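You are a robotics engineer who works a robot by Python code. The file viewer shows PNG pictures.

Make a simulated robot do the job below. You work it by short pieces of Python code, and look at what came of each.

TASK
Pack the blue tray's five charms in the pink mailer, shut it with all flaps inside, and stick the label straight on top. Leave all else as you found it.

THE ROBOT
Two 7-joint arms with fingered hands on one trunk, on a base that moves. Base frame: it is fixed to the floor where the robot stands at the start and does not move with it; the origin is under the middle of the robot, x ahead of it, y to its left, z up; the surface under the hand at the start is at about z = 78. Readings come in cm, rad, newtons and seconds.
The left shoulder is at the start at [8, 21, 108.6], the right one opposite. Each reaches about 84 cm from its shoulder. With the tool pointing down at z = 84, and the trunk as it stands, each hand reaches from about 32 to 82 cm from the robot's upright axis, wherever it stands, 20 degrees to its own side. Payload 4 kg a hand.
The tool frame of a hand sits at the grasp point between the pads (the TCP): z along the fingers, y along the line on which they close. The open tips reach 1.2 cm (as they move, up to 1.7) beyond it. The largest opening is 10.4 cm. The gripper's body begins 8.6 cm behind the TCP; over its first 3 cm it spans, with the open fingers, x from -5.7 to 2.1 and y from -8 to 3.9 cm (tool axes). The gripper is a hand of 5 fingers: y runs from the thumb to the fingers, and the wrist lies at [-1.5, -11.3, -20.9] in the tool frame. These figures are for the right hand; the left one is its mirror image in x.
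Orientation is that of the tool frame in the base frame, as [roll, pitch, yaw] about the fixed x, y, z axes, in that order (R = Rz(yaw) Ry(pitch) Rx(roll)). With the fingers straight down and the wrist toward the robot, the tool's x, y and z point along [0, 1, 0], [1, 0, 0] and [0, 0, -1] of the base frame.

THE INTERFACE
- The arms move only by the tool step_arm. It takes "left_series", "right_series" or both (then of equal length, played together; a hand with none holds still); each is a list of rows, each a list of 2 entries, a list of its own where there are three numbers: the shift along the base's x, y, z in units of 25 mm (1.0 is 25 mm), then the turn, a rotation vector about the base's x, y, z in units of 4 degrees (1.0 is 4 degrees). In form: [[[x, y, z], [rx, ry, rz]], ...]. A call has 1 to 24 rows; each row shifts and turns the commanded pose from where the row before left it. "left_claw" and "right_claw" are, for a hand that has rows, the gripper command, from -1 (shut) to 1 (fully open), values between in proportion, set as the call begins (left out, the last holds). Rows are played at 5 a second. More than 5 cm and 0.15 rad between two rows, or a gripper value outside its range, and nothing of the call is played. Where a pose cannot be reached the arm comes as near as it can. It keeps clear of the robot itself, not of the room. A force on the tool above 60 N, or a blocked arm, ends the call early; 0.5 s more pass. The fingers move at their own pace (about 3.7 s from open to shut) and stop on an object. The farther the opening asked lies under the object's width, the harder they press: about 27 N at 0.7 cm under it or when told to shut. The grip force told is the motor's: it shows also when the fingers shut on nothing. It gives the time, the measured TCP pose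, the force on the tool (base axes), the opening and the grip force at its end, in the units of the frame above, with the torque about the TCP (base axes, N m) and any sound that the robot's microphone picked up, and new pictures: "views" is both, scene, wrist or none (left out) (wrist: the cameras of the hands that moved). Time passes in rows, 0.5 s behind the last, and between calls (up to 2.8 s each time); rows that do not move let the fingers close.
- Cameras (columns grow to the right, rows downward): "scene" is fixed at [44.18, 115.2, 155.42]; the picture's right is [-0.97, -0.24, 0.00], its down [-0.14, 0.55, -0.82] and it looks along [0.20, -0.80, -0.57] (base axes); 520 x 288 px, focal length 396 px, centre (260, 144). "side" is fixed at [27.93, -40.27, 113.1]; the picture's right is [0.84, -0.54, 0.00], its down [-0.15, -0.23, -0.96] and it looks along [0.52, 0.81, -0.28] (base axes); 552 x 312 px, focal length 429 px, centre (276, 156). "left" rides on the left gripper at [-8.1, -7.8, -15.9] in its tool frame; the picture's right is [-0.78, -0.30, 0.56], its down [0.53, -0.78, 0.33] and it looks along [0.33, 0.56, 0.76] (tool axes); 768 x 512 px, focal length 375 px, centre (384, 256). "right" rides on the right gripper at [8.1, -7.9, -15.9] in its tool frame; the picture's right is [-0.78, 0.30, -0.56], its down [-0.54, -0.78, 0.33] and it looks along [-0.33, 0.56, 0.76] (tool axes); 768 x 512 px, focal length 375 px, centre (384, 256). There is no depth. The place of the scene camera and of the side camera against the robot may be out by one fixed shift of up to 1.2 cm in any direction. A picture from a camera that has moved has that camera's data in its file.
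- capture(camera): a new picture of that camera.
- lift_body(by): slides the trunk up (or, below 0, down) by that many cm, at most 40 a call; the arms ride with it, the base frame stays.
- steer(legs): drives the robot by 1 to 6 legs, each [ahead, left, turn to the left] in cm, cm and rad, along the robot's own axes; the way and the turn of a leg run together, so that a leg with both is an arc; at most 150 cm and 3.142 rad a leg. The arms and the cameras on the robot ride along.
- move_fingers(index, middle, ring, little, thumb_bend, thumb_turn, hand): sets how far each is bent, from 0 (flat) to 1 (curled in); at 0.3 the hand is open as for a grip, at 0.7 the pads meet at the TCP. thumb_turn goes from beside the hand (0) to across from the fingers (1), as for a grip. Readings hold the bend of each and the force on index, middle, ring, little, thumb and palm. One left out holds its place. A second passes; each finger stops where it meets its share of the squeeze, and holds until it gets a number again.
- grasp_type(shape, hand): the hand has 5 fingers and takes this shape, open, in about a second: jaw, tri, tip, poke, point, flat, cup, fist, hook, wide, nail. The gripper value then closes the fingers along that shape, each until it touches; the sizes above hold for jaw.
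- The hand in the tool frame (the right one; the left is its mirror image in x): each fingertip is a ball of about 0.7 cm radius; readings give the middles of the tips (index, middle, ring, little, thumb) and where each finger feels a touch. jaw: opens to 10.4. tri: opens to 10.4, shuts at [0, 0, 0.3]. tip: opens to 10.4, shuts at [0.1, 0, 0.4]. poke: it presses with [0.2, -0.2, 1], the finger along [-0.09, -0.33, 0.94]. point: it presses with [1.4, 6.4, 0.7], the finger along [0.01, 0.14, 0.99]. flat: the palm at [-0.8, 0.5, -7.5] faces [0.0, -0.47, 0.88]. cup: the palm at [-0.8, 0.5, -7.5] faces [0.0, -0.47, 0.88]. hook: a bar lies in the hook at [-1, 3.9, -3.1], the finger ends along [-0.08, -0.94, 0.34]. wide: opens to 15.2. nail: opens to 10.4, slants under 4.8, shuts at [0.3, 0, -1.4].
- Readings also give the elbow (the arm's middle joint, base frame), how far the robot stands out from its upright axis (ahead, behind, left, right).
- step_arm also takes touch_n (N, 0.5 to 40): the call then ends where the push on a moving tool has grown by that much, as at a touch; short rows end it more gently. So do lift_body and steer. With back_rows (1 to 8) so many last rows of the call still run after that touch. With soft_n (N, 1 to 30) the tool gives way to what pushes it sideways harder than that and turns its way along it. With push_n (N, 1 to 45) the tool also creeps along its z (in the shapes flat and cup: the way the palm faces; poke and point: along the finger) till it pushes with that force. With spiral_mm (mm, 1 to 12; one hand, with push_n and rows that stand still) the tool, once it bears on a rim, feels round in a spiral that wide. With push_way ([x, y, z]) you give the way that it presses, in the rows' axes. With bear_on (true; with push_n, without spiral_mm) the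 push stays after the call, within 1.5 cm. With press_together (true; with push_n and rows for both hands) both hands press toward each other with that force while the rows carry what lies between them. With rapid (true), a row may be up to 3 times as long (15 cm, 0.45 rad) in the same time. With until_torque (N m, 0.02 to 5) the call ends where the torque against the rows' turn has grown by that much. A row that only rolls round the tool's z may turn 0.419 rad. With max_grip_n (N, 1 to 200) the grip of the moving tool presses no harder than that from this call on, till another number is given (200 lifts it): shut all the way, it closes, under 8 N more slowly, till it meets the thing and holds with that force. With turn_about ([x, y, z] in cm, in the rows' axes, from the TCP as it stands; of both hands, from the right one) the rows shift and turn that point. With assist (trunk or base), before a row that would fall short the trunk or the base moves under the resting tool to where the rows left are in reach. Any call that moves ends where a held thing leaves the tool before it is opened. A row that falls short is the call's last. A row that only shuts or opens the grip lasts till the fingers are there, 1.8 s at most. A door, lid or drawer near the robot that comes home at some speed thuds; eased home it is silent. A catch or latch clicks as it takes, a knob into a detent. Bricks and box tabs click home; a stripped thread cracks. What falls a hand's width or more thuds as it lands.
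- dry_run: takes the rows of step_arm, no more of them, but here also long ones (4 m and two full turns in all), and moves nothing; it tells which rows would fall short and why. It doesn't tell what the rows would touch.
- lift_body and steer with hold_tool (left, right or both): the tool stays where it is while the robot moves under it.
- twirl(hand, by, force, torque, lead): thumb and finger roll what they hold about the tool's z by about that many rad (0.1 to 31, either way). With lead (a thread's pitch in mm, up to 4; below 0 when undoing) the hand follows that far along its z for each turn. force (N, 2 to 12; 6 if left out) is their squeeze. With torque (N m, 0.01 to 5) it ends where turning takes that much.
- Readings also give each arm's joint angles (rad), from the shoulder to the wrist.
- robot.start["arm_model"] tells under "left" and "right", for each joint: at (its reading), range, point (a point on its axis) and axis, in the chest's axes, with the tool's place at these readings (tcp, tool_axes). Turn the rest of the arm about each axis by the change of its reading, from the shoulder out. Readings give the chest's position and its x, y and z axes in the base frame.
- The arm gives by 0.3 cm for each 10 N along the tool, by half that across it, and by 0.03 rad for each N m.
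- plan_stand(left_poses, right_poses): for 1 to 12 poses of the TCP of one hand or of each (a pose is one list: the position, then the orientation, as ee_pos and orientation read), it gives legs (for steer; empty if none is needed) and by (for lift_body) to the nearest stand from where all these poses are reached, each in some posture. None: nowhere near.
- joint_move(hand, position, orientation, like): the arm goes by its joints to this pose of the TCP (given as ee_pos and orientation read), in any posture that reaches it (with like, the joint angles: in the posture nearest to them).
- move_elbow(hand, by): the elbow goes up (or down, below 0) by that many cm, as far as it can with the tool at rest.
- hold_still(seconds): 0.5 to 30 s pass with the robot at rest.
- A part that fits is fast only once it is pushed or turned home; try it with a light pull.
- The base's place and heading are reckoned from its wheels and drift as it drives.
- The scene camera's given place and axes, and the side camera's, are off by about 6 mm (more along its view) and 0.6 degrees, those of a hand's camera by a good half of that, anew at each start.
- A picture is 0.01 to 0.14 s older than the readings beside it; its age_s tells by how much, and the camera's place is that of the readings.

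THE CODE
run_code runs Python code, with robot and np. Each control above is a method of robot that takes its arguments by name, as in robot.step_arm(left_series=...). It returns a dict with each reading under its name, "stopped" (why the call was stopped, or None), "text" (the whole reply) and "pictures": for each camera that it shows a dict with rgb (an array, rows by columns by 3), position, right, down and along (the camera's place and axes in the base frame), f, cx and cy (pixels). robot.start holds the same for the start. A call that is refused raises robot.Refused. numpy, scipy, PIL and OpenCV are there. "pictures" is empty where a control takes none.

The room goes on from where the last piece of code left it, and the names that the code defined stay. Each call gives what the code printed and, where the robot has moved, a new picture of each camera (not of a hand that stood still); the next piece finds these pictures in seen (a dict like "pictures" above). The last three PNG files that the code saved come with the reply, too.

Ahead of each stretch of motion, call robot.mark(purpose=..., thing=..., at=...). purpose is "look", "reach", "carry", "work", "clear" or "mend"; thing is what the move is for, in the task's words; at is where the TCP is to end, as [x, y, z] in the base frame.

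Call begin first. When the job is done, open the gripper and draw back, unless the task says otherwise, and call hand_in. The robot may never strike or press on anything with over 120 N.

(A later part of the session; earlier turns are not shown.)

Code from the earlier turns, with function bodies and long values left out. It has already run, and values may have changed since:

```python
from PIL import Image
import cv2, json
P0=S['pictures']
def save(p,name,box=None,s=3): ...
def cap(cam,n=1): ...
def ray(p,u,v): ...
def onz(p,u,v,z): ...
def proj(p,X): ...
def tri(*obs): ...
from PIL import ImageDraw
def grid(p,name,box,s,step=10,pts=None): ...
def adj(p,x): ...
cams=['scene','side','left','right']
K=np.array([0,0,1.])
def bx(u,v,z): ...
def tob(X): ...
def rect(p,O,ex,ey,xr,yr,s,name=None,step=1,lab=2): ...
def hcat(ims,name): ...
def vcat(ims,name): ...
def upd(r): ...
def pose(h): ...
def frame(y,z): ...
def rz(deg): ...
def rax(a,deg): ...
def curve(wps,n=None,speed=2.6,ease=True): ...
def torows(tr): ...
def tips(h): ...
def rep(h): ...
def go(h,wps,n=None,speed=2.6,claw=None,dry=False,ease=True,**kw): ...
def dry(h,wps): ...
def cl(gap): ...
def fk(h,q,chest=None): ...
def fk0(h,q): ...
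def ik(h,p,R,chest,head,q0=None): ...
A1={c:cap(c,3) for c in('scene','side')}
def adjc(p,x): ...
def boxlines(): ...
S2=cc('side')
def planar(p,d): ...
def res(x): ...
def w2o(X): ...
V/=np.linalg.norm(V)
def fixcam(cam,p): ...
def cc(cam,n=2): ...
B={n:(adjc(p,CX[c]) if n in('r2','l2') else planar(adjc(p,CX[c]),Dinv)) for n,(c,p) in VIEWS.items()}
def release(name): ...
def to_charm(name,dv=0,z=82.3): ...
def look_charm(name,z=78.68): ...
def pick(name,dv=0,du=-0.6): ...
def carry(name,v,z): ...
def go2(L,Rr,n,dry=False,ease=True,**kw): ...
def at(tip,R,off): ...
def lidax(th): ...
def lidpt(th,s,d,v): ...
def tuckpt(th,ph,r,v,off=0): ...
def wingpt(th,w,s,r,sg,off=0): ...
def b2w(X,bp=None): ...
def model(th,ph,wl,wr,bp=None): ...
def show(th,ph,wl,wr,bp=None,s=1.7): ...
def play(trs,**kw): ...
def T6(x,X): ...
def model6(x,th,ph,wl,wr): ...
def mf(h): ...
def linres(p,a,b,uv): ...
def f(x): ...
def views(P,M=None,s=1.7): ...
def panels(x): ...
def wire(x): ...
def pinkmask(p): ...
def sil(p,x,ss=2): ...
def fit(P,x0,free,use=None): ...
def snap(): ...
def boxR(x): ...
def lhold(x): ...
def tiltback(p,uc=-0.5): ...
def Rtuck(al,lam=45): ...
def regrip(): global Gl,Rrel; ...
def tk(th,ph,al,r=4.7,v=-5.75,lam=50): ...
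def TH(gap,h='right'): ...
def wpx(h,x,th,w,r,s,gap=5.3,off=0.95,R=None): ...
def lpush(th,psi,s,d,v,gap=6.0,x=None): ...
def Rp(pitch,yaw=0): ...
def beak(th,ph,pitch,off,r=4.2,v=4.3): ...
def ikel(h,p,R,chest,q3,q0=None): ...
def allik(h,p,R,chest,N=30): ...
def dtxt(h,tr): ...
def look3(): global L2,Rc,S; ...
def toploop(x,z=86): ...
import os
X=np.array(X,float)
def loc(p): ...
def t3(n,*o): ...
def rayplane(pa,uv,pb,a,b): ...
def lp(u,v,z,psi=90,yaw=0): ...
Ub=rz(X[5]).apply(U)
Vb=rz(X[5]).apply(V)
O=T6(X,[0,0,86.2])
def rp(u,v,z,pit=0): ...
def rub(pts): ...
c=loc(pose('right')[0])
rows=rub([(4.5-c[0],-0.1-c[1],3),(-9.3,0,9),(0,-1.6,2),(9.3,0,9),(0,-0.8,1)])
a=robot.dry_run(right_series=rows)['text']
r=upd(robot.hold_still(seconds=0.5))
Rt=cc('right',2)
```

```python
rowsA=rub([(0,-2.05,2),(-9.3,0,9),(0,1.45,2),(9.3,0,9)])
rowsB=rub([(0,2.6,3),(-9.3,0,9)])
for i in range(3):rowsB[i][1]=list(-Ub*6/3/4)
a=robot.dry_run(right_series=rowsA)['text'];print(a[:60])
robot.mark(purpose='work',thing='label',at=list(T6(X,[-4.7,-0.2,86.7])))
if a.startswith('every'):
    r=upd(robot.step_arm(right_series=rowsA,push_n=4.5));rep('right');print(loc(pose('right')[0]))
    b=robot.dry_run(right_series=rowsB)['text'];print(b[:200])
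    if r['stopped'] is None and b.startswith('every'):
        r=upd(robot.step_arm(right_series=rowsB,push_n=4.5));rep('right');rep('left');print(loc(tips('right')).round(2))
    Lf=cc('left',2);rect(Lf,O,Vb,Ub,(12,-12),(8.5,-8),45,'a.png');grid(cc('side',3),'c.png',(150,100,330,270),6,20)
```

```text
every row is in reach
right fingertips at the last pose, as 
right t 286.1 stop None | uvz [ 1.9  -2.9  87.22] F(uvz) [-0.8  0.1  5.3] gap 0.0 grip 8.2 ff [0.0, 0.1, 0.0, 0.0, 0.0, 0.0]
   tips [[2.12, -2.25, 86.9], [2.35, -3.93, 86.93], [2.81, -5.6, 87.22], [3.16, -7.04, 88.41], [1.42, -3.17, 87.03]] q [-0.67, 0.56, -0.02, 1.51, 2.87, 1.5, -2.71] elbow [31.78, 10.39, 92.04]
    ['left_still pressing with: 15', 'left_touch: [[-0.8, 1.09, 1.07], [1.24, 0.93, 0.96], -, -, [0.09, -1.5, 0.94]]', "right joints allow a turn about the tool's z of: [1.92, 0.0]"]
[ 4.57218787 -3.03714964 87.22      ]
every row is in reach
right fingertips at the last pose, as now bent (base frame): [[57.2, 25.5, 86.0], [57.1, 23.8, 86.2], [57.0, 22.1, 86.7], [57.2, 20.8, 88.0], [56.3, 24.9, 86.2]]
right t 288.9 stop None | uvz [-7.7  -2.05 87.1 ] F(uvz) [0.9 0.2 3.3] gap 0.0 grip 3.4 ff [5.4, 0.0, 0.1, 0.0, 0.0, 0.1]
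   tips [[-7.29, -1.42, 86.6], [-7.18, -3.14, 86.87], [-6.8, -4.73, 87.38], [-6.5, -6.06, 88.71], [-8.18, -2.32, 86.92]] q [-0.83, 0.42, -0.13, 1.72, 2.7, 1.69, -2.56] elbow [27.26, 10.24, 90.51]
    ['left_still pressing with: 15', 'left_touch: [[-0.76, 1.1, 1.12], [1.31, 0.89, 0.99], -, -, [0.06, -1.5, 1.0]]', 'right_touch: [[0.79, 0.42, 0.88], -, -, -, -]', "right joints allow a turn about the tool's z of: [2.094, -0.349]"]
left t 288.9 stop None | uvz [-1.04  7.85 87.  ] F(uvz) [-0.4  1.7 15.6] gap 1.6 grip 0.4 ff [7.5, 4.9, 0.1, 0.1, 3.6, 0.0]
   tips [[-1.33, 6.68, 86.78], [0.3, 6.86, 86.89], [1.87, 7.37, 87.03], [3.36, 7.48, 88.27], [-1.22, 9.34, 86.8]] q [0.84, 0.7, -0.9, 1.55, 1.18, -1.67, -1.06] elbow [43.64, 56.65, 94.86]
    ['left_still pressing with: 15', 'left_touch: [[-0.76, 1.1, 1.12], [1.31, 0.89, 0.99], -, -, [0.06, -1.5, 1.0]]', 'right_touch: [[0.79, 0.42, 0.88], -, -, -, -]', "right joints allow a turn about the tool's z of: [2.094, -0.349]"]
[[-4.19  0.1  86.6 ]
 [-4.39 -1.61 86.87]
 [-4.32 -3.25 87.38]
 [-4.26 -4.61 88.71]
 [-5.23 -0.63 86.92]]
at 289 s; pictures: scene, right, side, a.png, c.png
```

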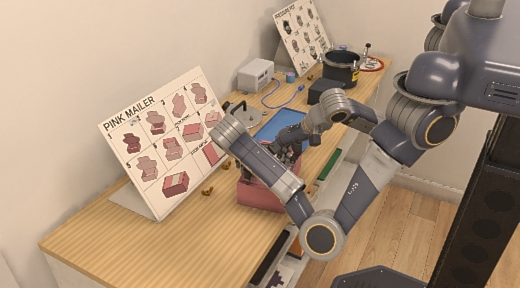

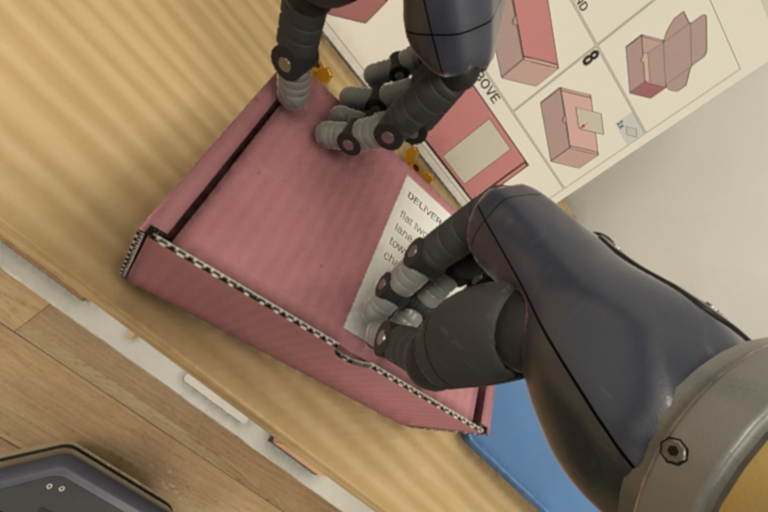

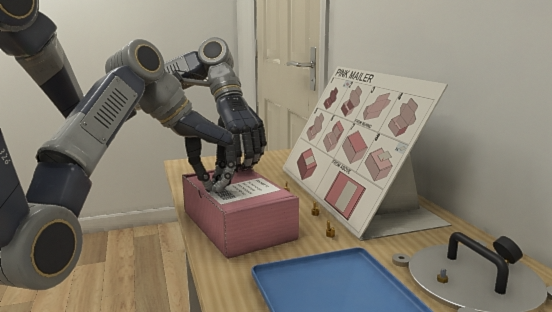

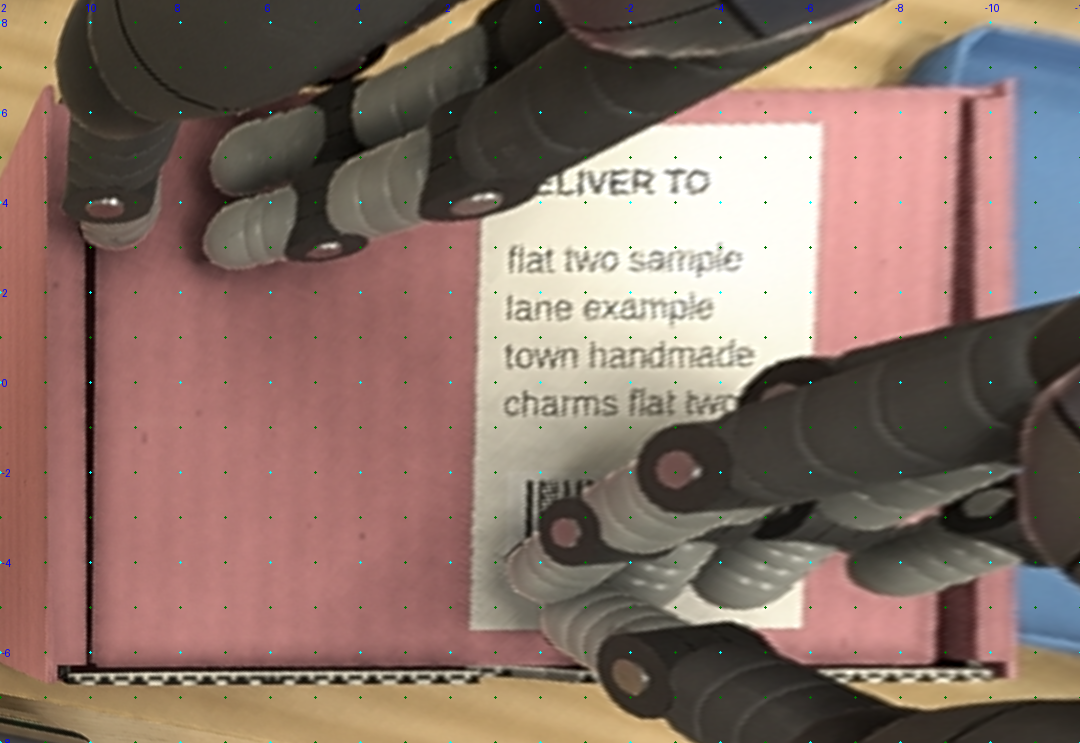

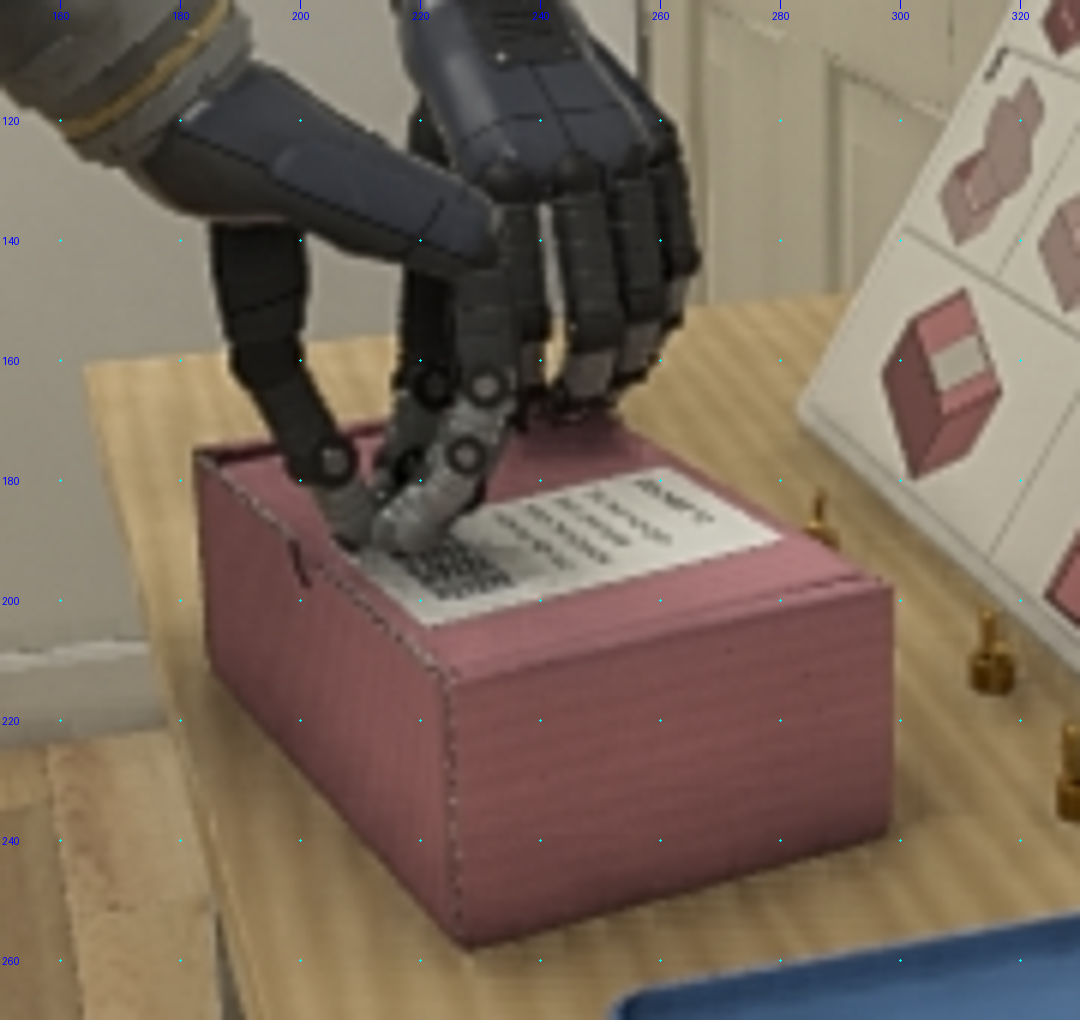

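```python
p,R=pose('right');pl,Rl=pose('left')
Rw=[(p+4*K,R),(bx(-12,-15,100),Rp(10,3))]
Lw=[(pl+4*K+0.5*V,Rl),(bx(-5,19,100),rz(8)*Rl)]
trR=curve([(p,R)]+Rw,15)[1:];trL=curve([(pl,Rl)]+Lw,15)[1:]
a=robot.dry_run(left_series=torows([(pl,Rl)]+trL),right_series=torows([(p,R)]+trR))['text'];print(a[:200])
if a.startswith('every'):
    robot.mark(purpose='clear',thing='pink mailer',at=list(Rw[-1][0]))
    r=play({'left':trL,'right':trR},left_claw=1,right_claw=1)
P={c:cc(c,3) for c in cams};views(P)
```

```text
every row is in reach
left fingertips at the last pose, as now bent (base frame): [[64.2, 43.6, 99.1], [65.9, 43.6, 99.1], [67.6, 43.9, 99.3], [69.0, 43.8, 100.5], [64.6, 46.2, 99.0]]
right fingertips
left t 292.3 stop None | uvz [-5.05 19.11 99.32] F(uvz) [ 0.   0.3 -0.2] gap 10.43 grip 0.1 ff [0.0, 0.1, 0.0, 0.0, 0.1, 0.0]
   tips [[-3.79, 13.45, 99.1], [-2.11, 13.85, 98.96], [-0.55, 14.41, 99.37], [0.87, 15.05, 101.31], [-7.01, 24.78, 99.07]] q [1.22, 1.08, -0.99, 1.66, 1.63, -1.75, -0.88] elbow [42.67, 67.87, 103.78]
    ["left joints allow a turn about the tool's z of: [1.92, -2.967]", "right joints allow a turn about the tool's z of: [2.618, -0.175]"]
right t 292.3 stop None | uvz [-11.95 -14.95  99.74] F(uvz) [-1.6 -0.8 -0.3] gap 9.78 grip 0.0 ff [0.1, 0.0, 0.1, 0.0, 0.0, 0.0]
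   tips [[-6.2, -13.99, 100.4], [-6.05, -15.74, 100.36], [-5.98, -17.4, 100.67], [-6.31, -18.8, 102.68], [-17.94, -15.24, 98.69]] q [-0.83, 0.38, 0.01, 2.36, 2.55, 2.01, -2.85] elbow [26.23, 9.89, 90.23]
    ["left joints allow a turn about the tool's z of: [1.92, -2.967]", "right joints allow a turn about the tool's z of: [2.618, -0.175]"]
at 299 s; pictures: scene, right, left, side, a.png, b.png, c.png
```

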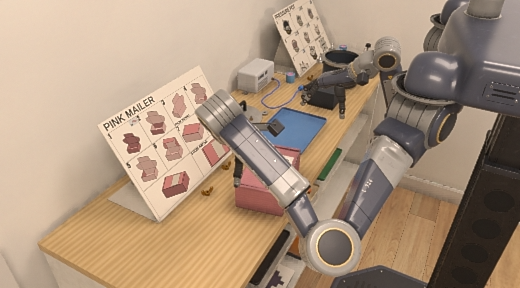

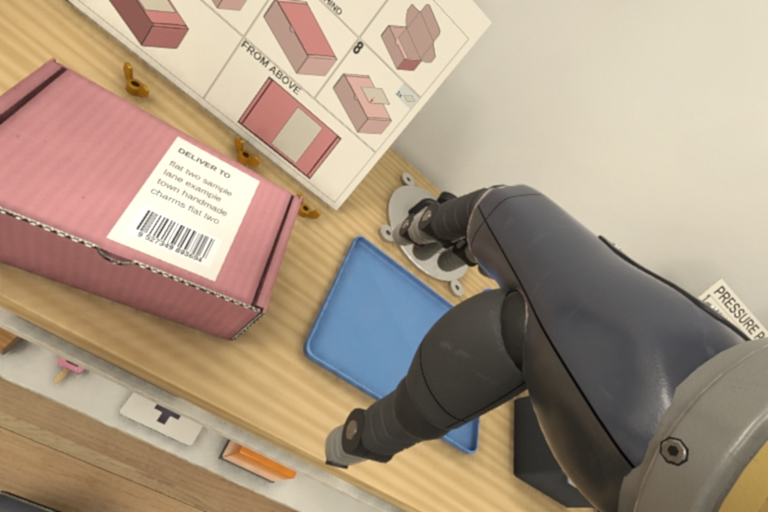

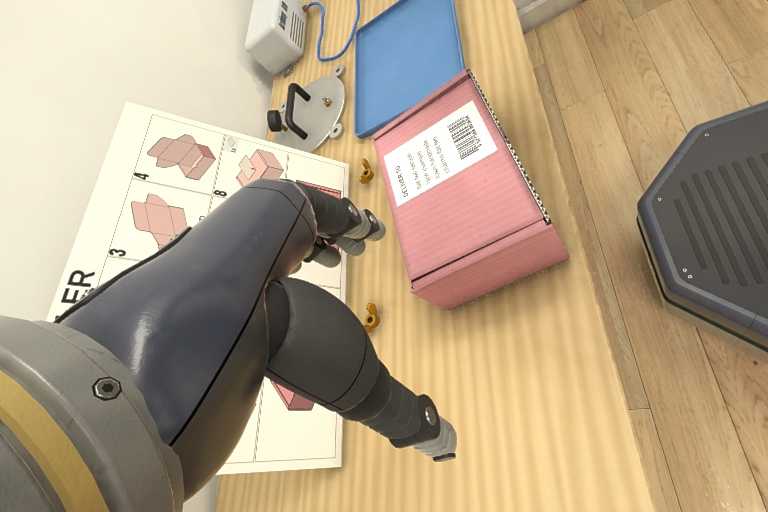

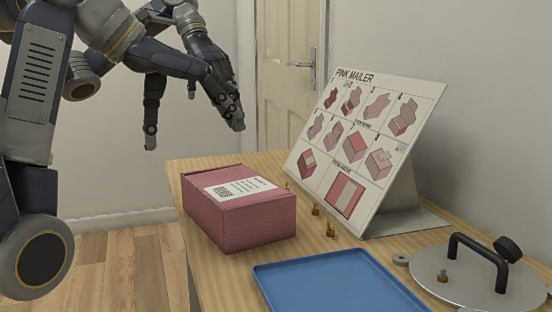

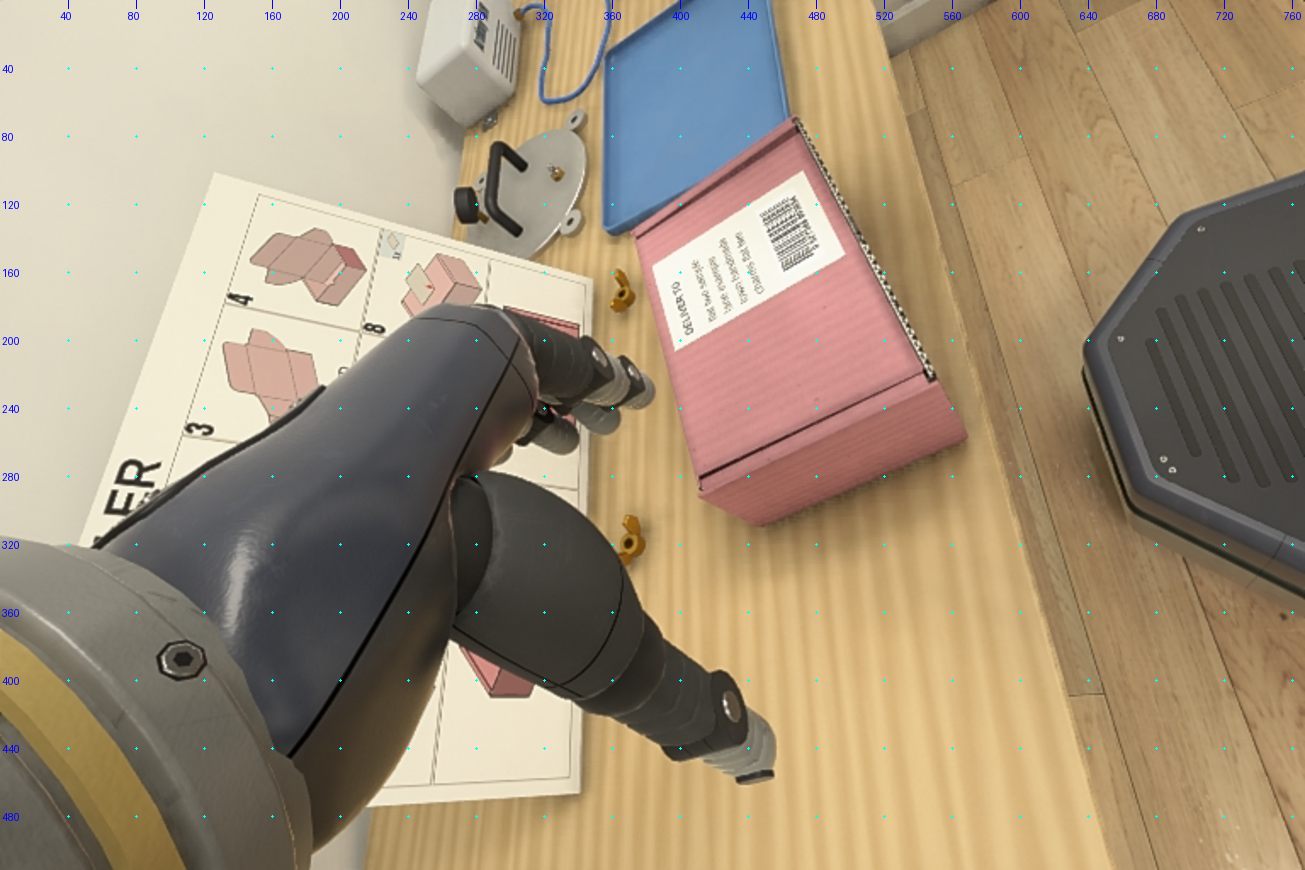

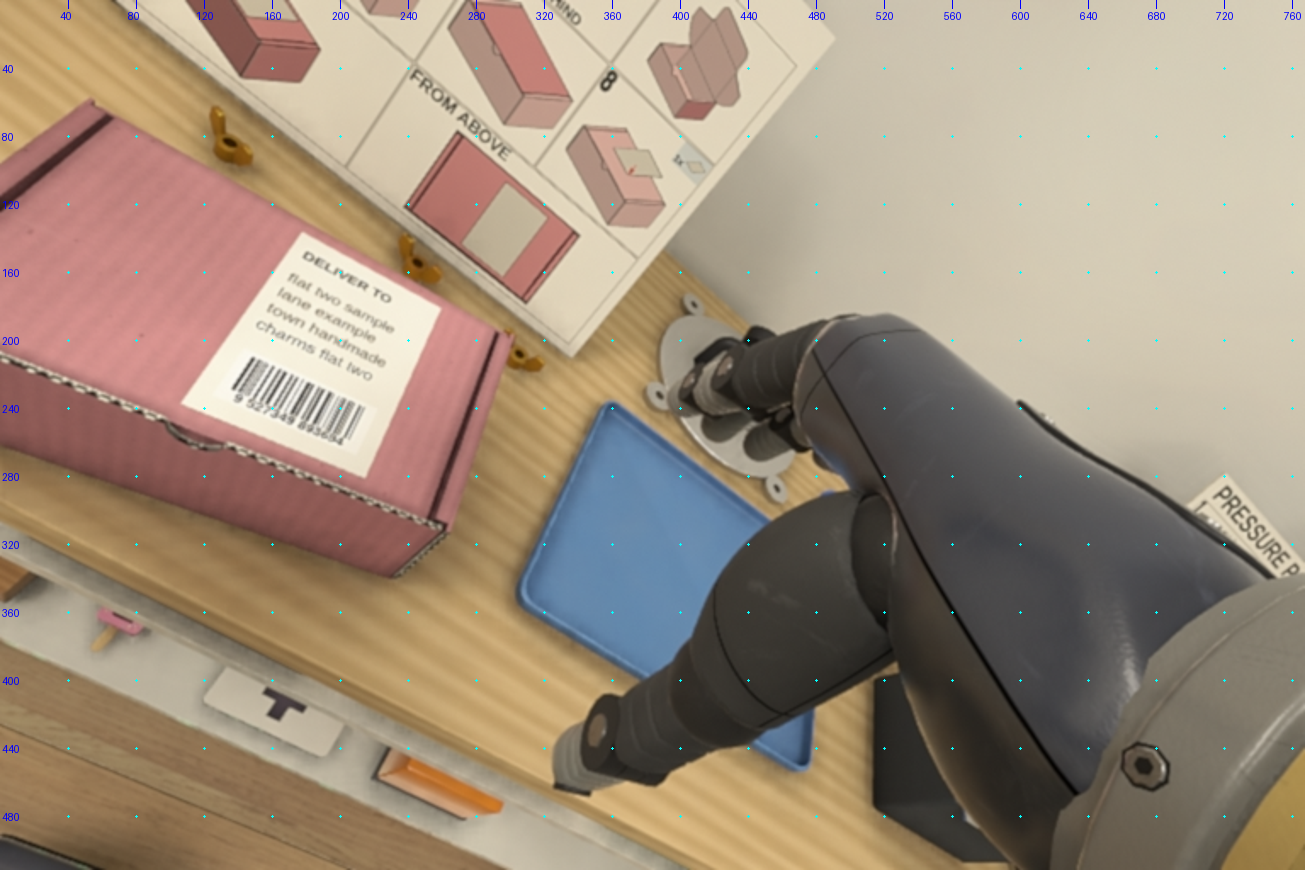

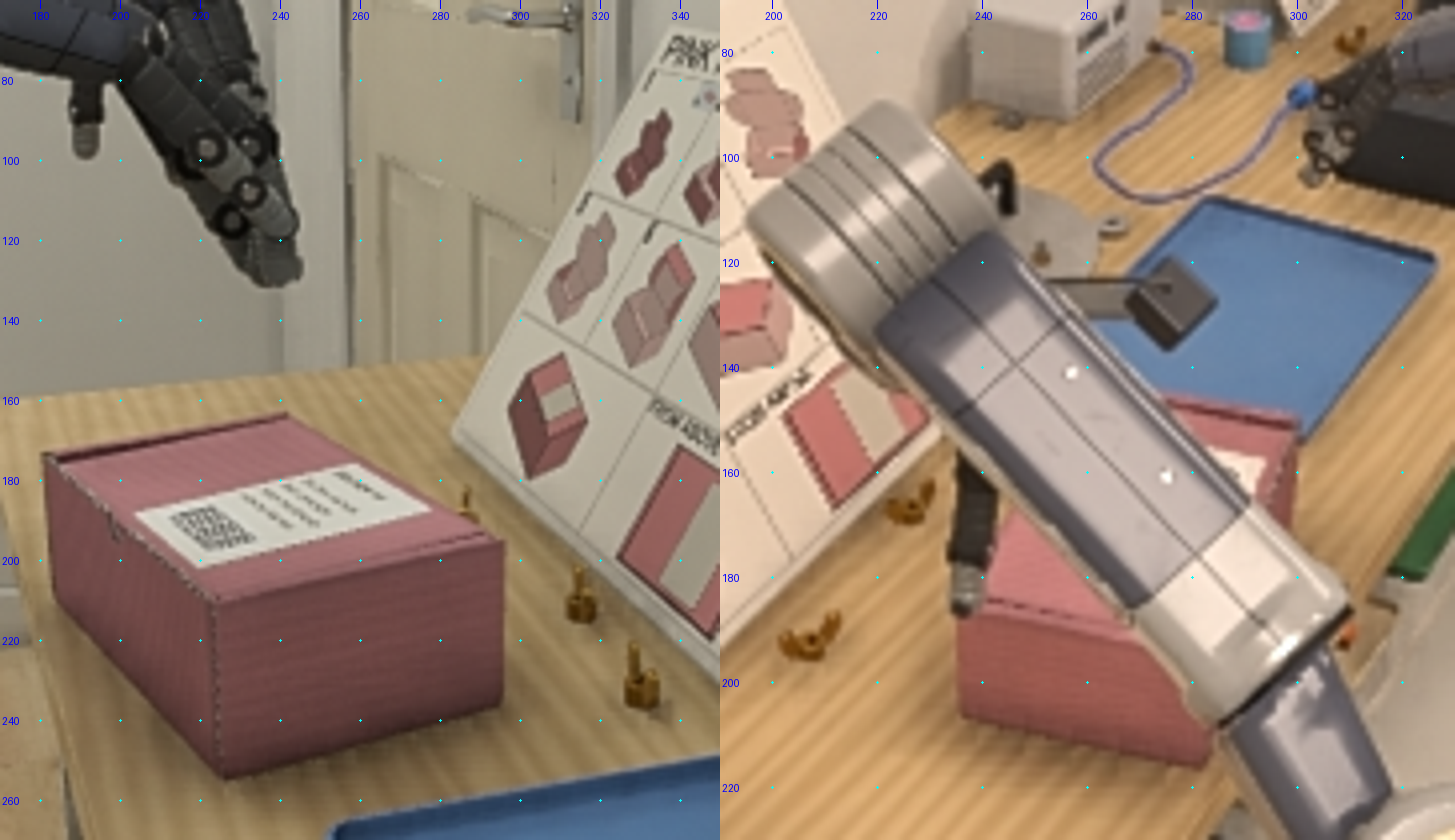

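```python
Lf=cc('left',5)
im=rect(Lf,T6(X,[0,0,86.0]),Vb,Ub+0.035*K,(15,-13),(9,-9),45,None,step=0);im.save('a.png')
A=np.array(im).astype(int);m=((A[...,1]>205)&(A[...,2]>195)&(abs(A[...,0]-A[...,2])<35)).astype(np.uint8)
m=cv2.morphologyEx(m,cv2.MORPH_CLOSE,np.ones((5,5)));cs=max(cv2.findContours(m,cv2.RETR_EXTERNAL,cv2.CHAIN_APPROX_NONE)[0],key=cv2.contourArea);print('label',cv2.minAreaRect(cs))
pk=((A[...,0]-A[...,1]>40)&(abs(A[...,1]-A[...,2])<22))
xs=np.arange(250,1000,10);ys=[np.argmax(pk[:,x]) for x in xs];print('back edge deg',np.degrees(np.arctan(np.polyfit(xs,ys,1)[0])))
st=robot.start['pictures'];print(list(st))
big=lambda a:Image.fromarray(a).resize((a.shape[1]*2,a.shape[0]*2),Image.BICUBIC)
vcat([big(st['scene']['rgb']),big(P['scene']['rgb'])],'b.png')
if 'side' in st: vcat([big(st['side']['rgb']),big(P['side']['rgb'])],'c.png')
```

```text
label ((741.2052001953125, 392.40167236328125), (509.42437744140625, 341.4493103027344), 89.01223754882812)
back edge deg -0.8226228428052575
['scene', 'right', 'left', 'side']
at 303 s; pictures: a.png, b.png, c.png
```

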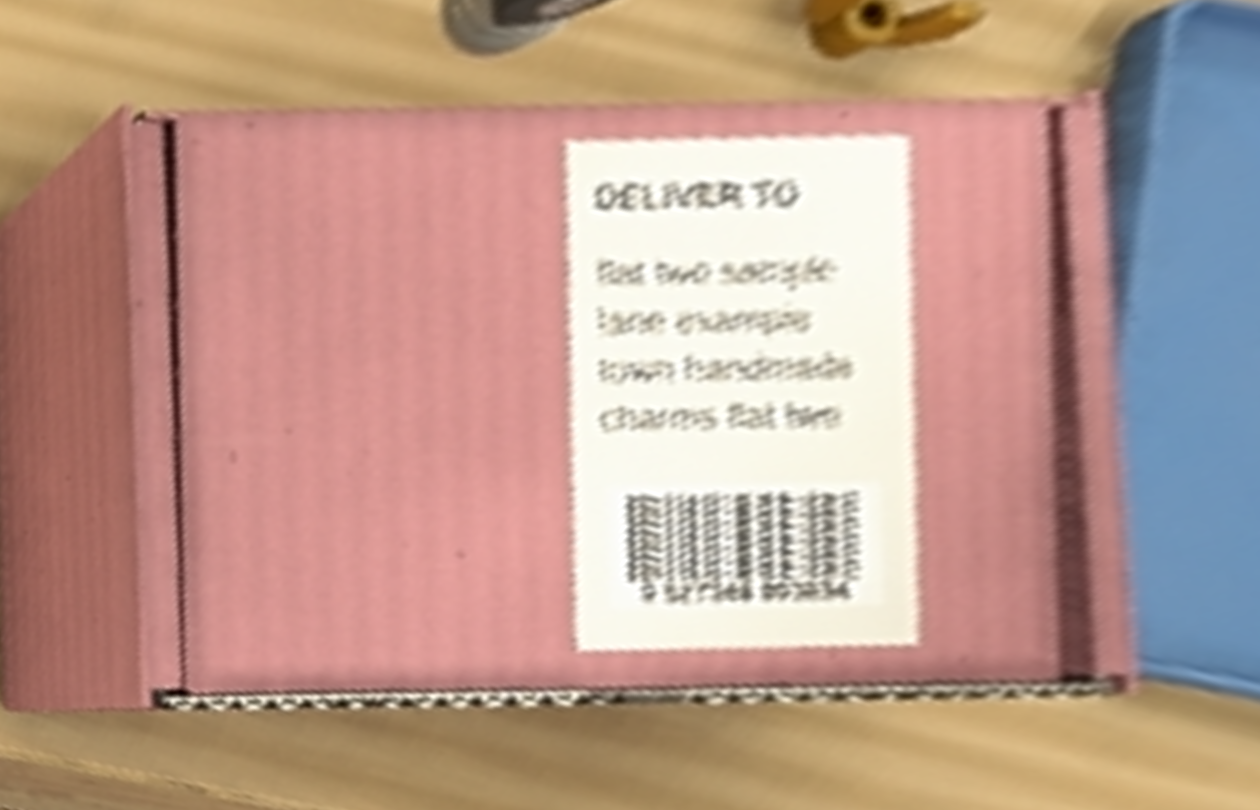

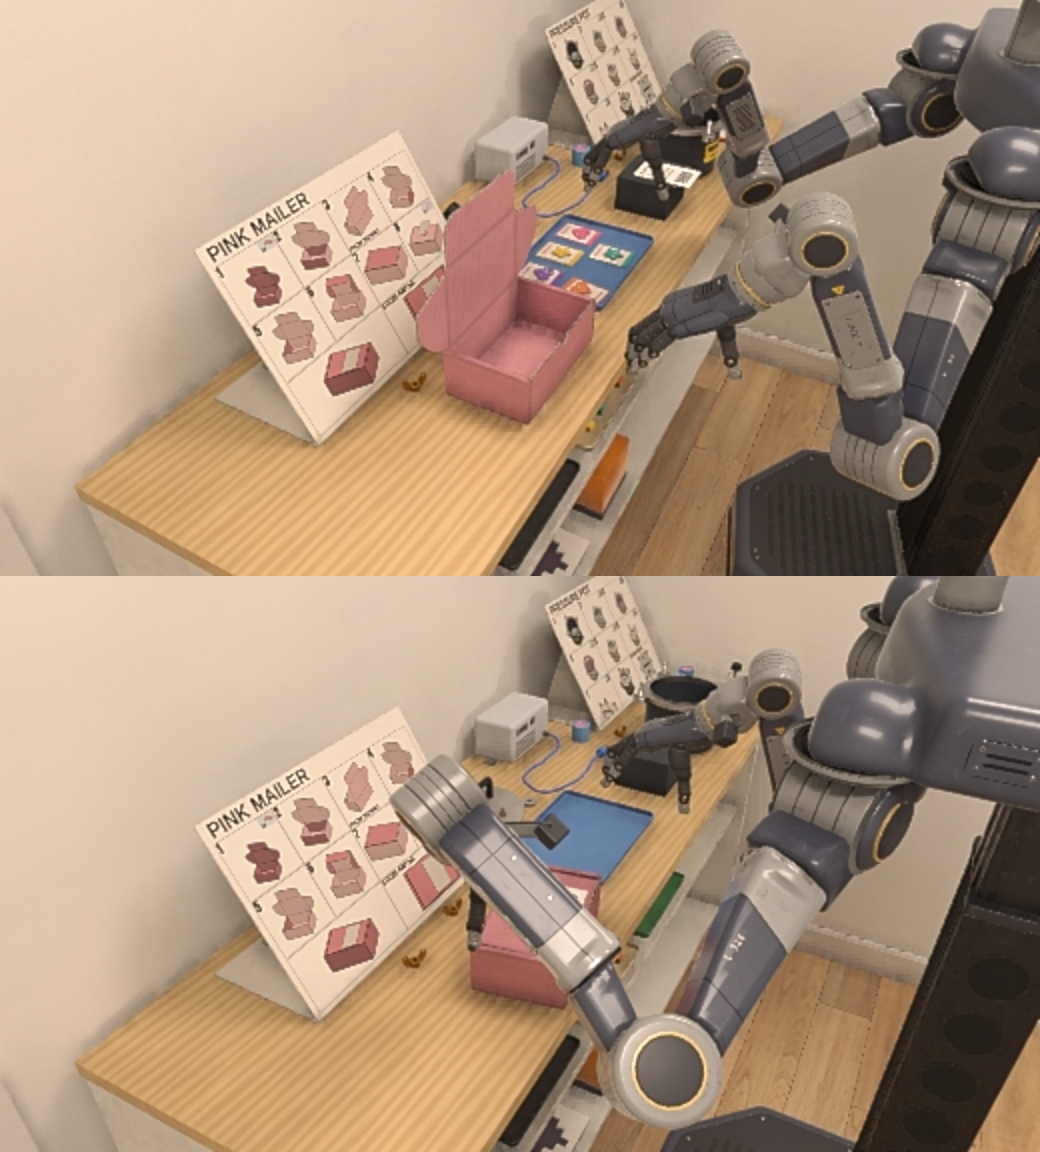

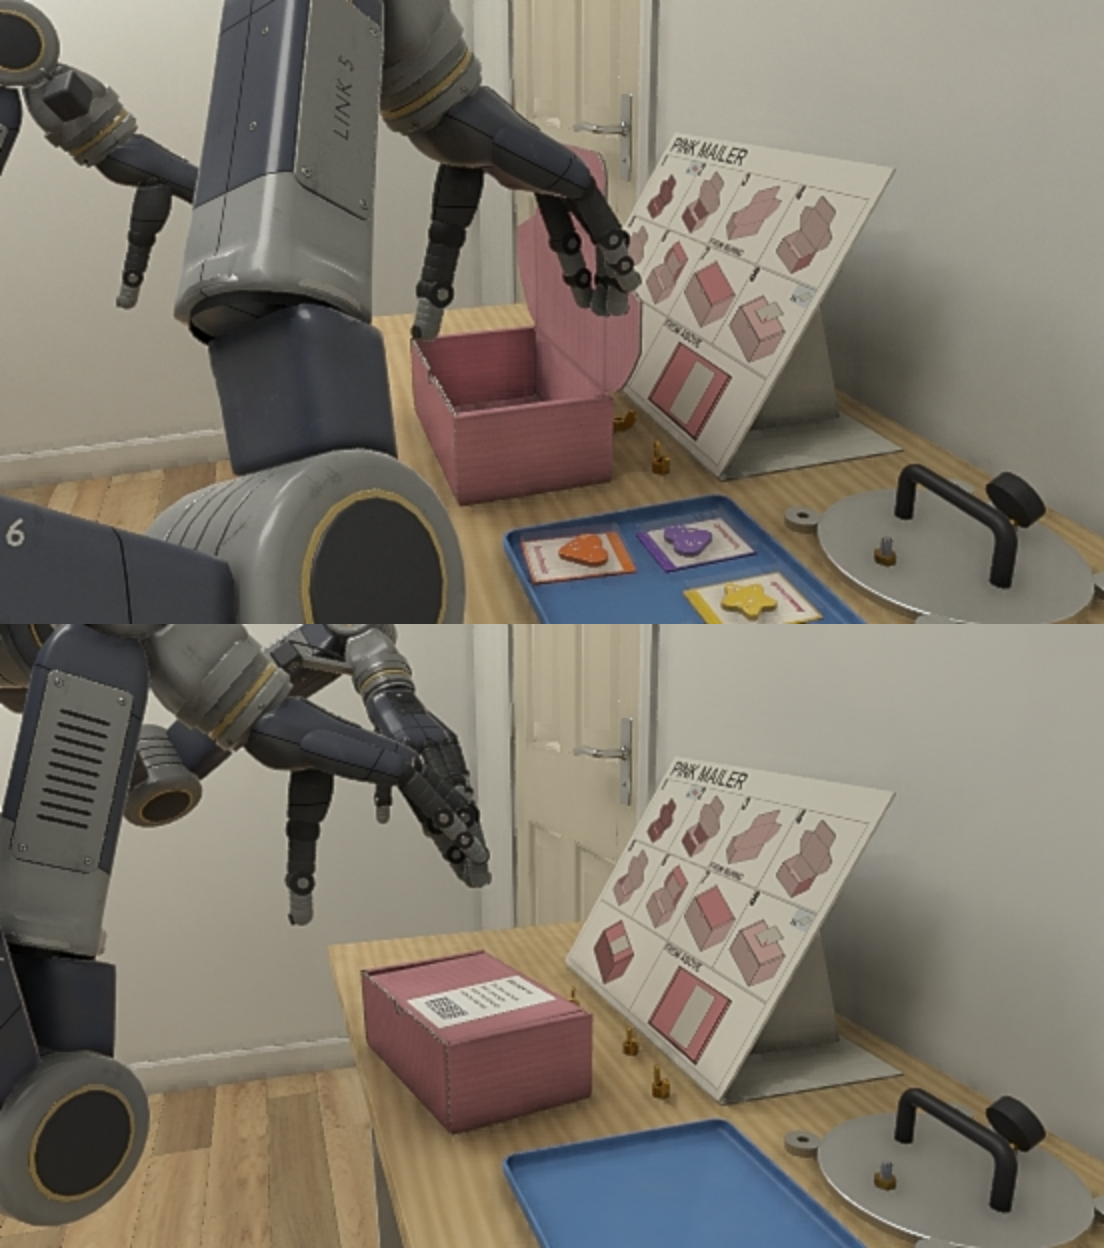

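```python
def finds(o,name,depth=0):
    out=[]
    if isinstance(o,dict):
        if 'rgb' in o and 'position' in o: return [(name,o)]
        if depth<3:
            for k,v in o.items(): out+=finds(v,name+'.'+str(k),depth+1)
    elif isinstance(o,(list,tuple)) and depth<2 and len(o)<50:
        for i,v in enumerate(o): out+=finds(v,name+'[%d]'%i,depth+1)
    return out
ALL=[];ids=set()
for k,v in list(globals().items()):
    if k.startswith('_') or k=='ALL':continue
    for n,o in finds(v,k):
        if id(o['rgb']) not in ids: ids.add(id(o['rgb']));ALL.append((n,o))
for n,o in ALL:print(n,o['rgb'].shape,tob(np.array(o['position'])).round(0))
Sd=cc('side',8)
crop=lambda a,b,s:Image.fromarray(a).crop(b).resize(((b[2]-b[0])*s,(b[3]-b[1])*s),Image.BICUBIC)
hcat([crop(st['side']['rgb'],(275,170,345,250),11),crop(Sd['rgb'],(275,170,345,250),11)],'a.png')
print(os.listdir('.'))
```

```text
seen.scene (288, 520, 3) [-42.  82. 155.]
seen.right (512, 768, 3) [-23.  -7. 114.]
seen.left (512, 768, 3) [-15.  24. 115.]
seen.side (312, 552, 3) [-19. -72. 113.]
S (288, 520, 3) [-43.  82. 156.]
P0.scene (288, 520, 3) [-42.  82. 155.]
P0.right (512, 768, 3) [-15. -18. 114.]
P0.left (512, 768, 3) [-32.  -2. 110.]
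P0.side (312, 552, 3) [-19. -72. 113.]
B.scene (288, 520, 3) [-43.  82. 156.]
B.side (312, 552, 3) [-20. -73. 113.]
B.left (512, 768, 3) [-32.  -3. 110.]
B.right (512, 768, 3) [-15. -18. 114.]
B.r1 (512, 768, 3) [ -9. -43. 100.]
B.r2 (512, 768, 3) [-11. -10. 106.]
B.l2 (512, 768, 3) [-14.  20. 110.]
A1.scene (288, 520, 3) [-42.  82. 155.]
A1.side (312, 552, 3) [-19. -72. 113.]
R2 (512, 768, 3) [-11. -10. 106.]
L2 (512, 768, 3) [ -9.  23. 104.]
S2 (312, 552, 3) [-19. -73. 113.]
N2 (288, 520, 3) [-43.  82. 156.]
P.scene (288, 520, 3) [-43.  82. 156.]
P.side (312, 552, 3) [-20. -73. 113.]
P.left (512, 768, 3) [-15.  24. 115.]
P.right (512, 768, 3) [-23.  -7. 114.]
Plabel_left (512, 768, 3) [-11.  22. 106.]
Plabel_scene (288, 520, 3) [-43.  82. 156.]
Pc.scene (288, 520, 3) [-43.  82. 156.]
Pc.side (312, 552, 3) [-20. -73. 113.]
Pc.left (512, 768, 3) [-11.  25.  93.]
Pc.right (512, 768, 3) [-29.   7.  95.]
Lc (512, 768, 3) [-11.  25.  93.]
Rc (512, 768, 3) [-25. -48.  85.]
Ph.scene (288, 520, 3) [-43.  82. 156.]
Ph.side (312, 552, 3) [-20. -73. 113.]
Ph.left (512, 768, 3) [ -9.  23. 104.]
Ph.right (512, 768, 3) [-22.   4.  87.]
Lf (512, 768, 3) [-15.  24. 115.]
Rt (512, 768, 3) [ -7.   5. 103.]
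['now.json', '.link', '.new', 'a.png', '.mark', 'c.png', '.shown', 'printed.txt', 'pics', 'b.png']
at 308 s; pictures: a.png
```

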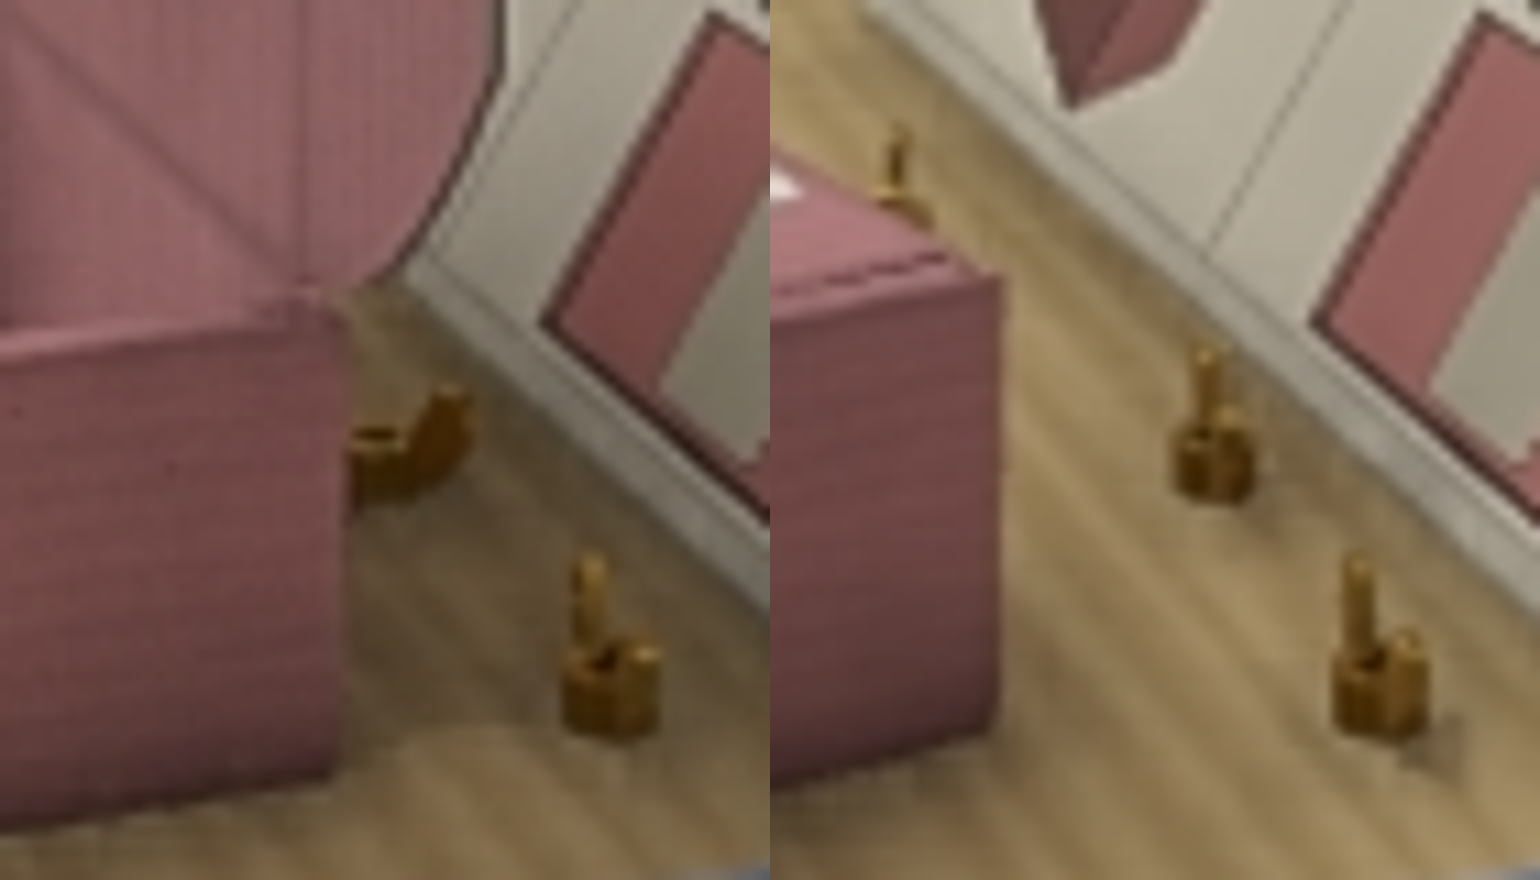

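```python
Rt=cc('right',4)
nuts={'A':(Rt,309,209,Sd,330.5,233),'M':(Rt,246,155,Sd,315.3,212)}
for k,v in nuts.items():
    x,e=tri(v[:3],v[3:]);print(k,tob(x).round(2),e)
print(tob(onz(Lf,367,173,79.0)).round(2),tob(onz(Lf,370,320,79.0)).round(2))
print('old',tob(onz(B['side'],309.5,212.3,78.75)).round(2),'new',tob(onz(Sd,315.3,212.3,78.75)).round(2))
ims=[]
for n in ['side','right','r1','r2','l2','scene']:
    p=B[n];c=proj(p,np.array([bx(10.5,-3,79)]))[0];d=np.linalg.norm(np.array(p['position'])-bx(10.5,-3,79));h=int(p['f']*7/d)
    im=Image.fromarray(p['rgb']).crop((int(c[0])-h,int(c[1])-h,int(c[0])+h,int(c[1])+h)).resize((480,480),Image.BICUBIC);ImageDraw.Draw(im).text((4,4),n,fill=(0,0,255));ims.append(im)
hcat(ims[:3],'t1.png');hcat(ims[3:],'t2.png');vcat([Image.open('t1.png').copy(),Image.open('t2.png').copy()],'a.png');os.remove('t1.png');os.remove('t2.png')
avg=np.mean([q['rgb'].astype(float) for q in (B['side'],A1['side'],P0['side'],S2)],0)
old=dict(B['side']);old['rgb']=np.clip(avg*1.8,0,255).astype(np.uint8)
grid(old,'b.png',(298,196,338,242),24,2)
grid(Rt,'c.png',(110,45,340,235),6,10)
```

```text
A [ 11.74 -10.77  78.99] [0.26, 0.26]
M [13.07 -0.92 78.71] [0.19, 0.19]
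[ 11.37 -10.44  79.  ] [11.13 11.81 79.  ]
old [11.62 -1.07 78.75] new [12.7  -1.44 78.75]
at 312 s; pictures: a.png, b.png, c.png
```

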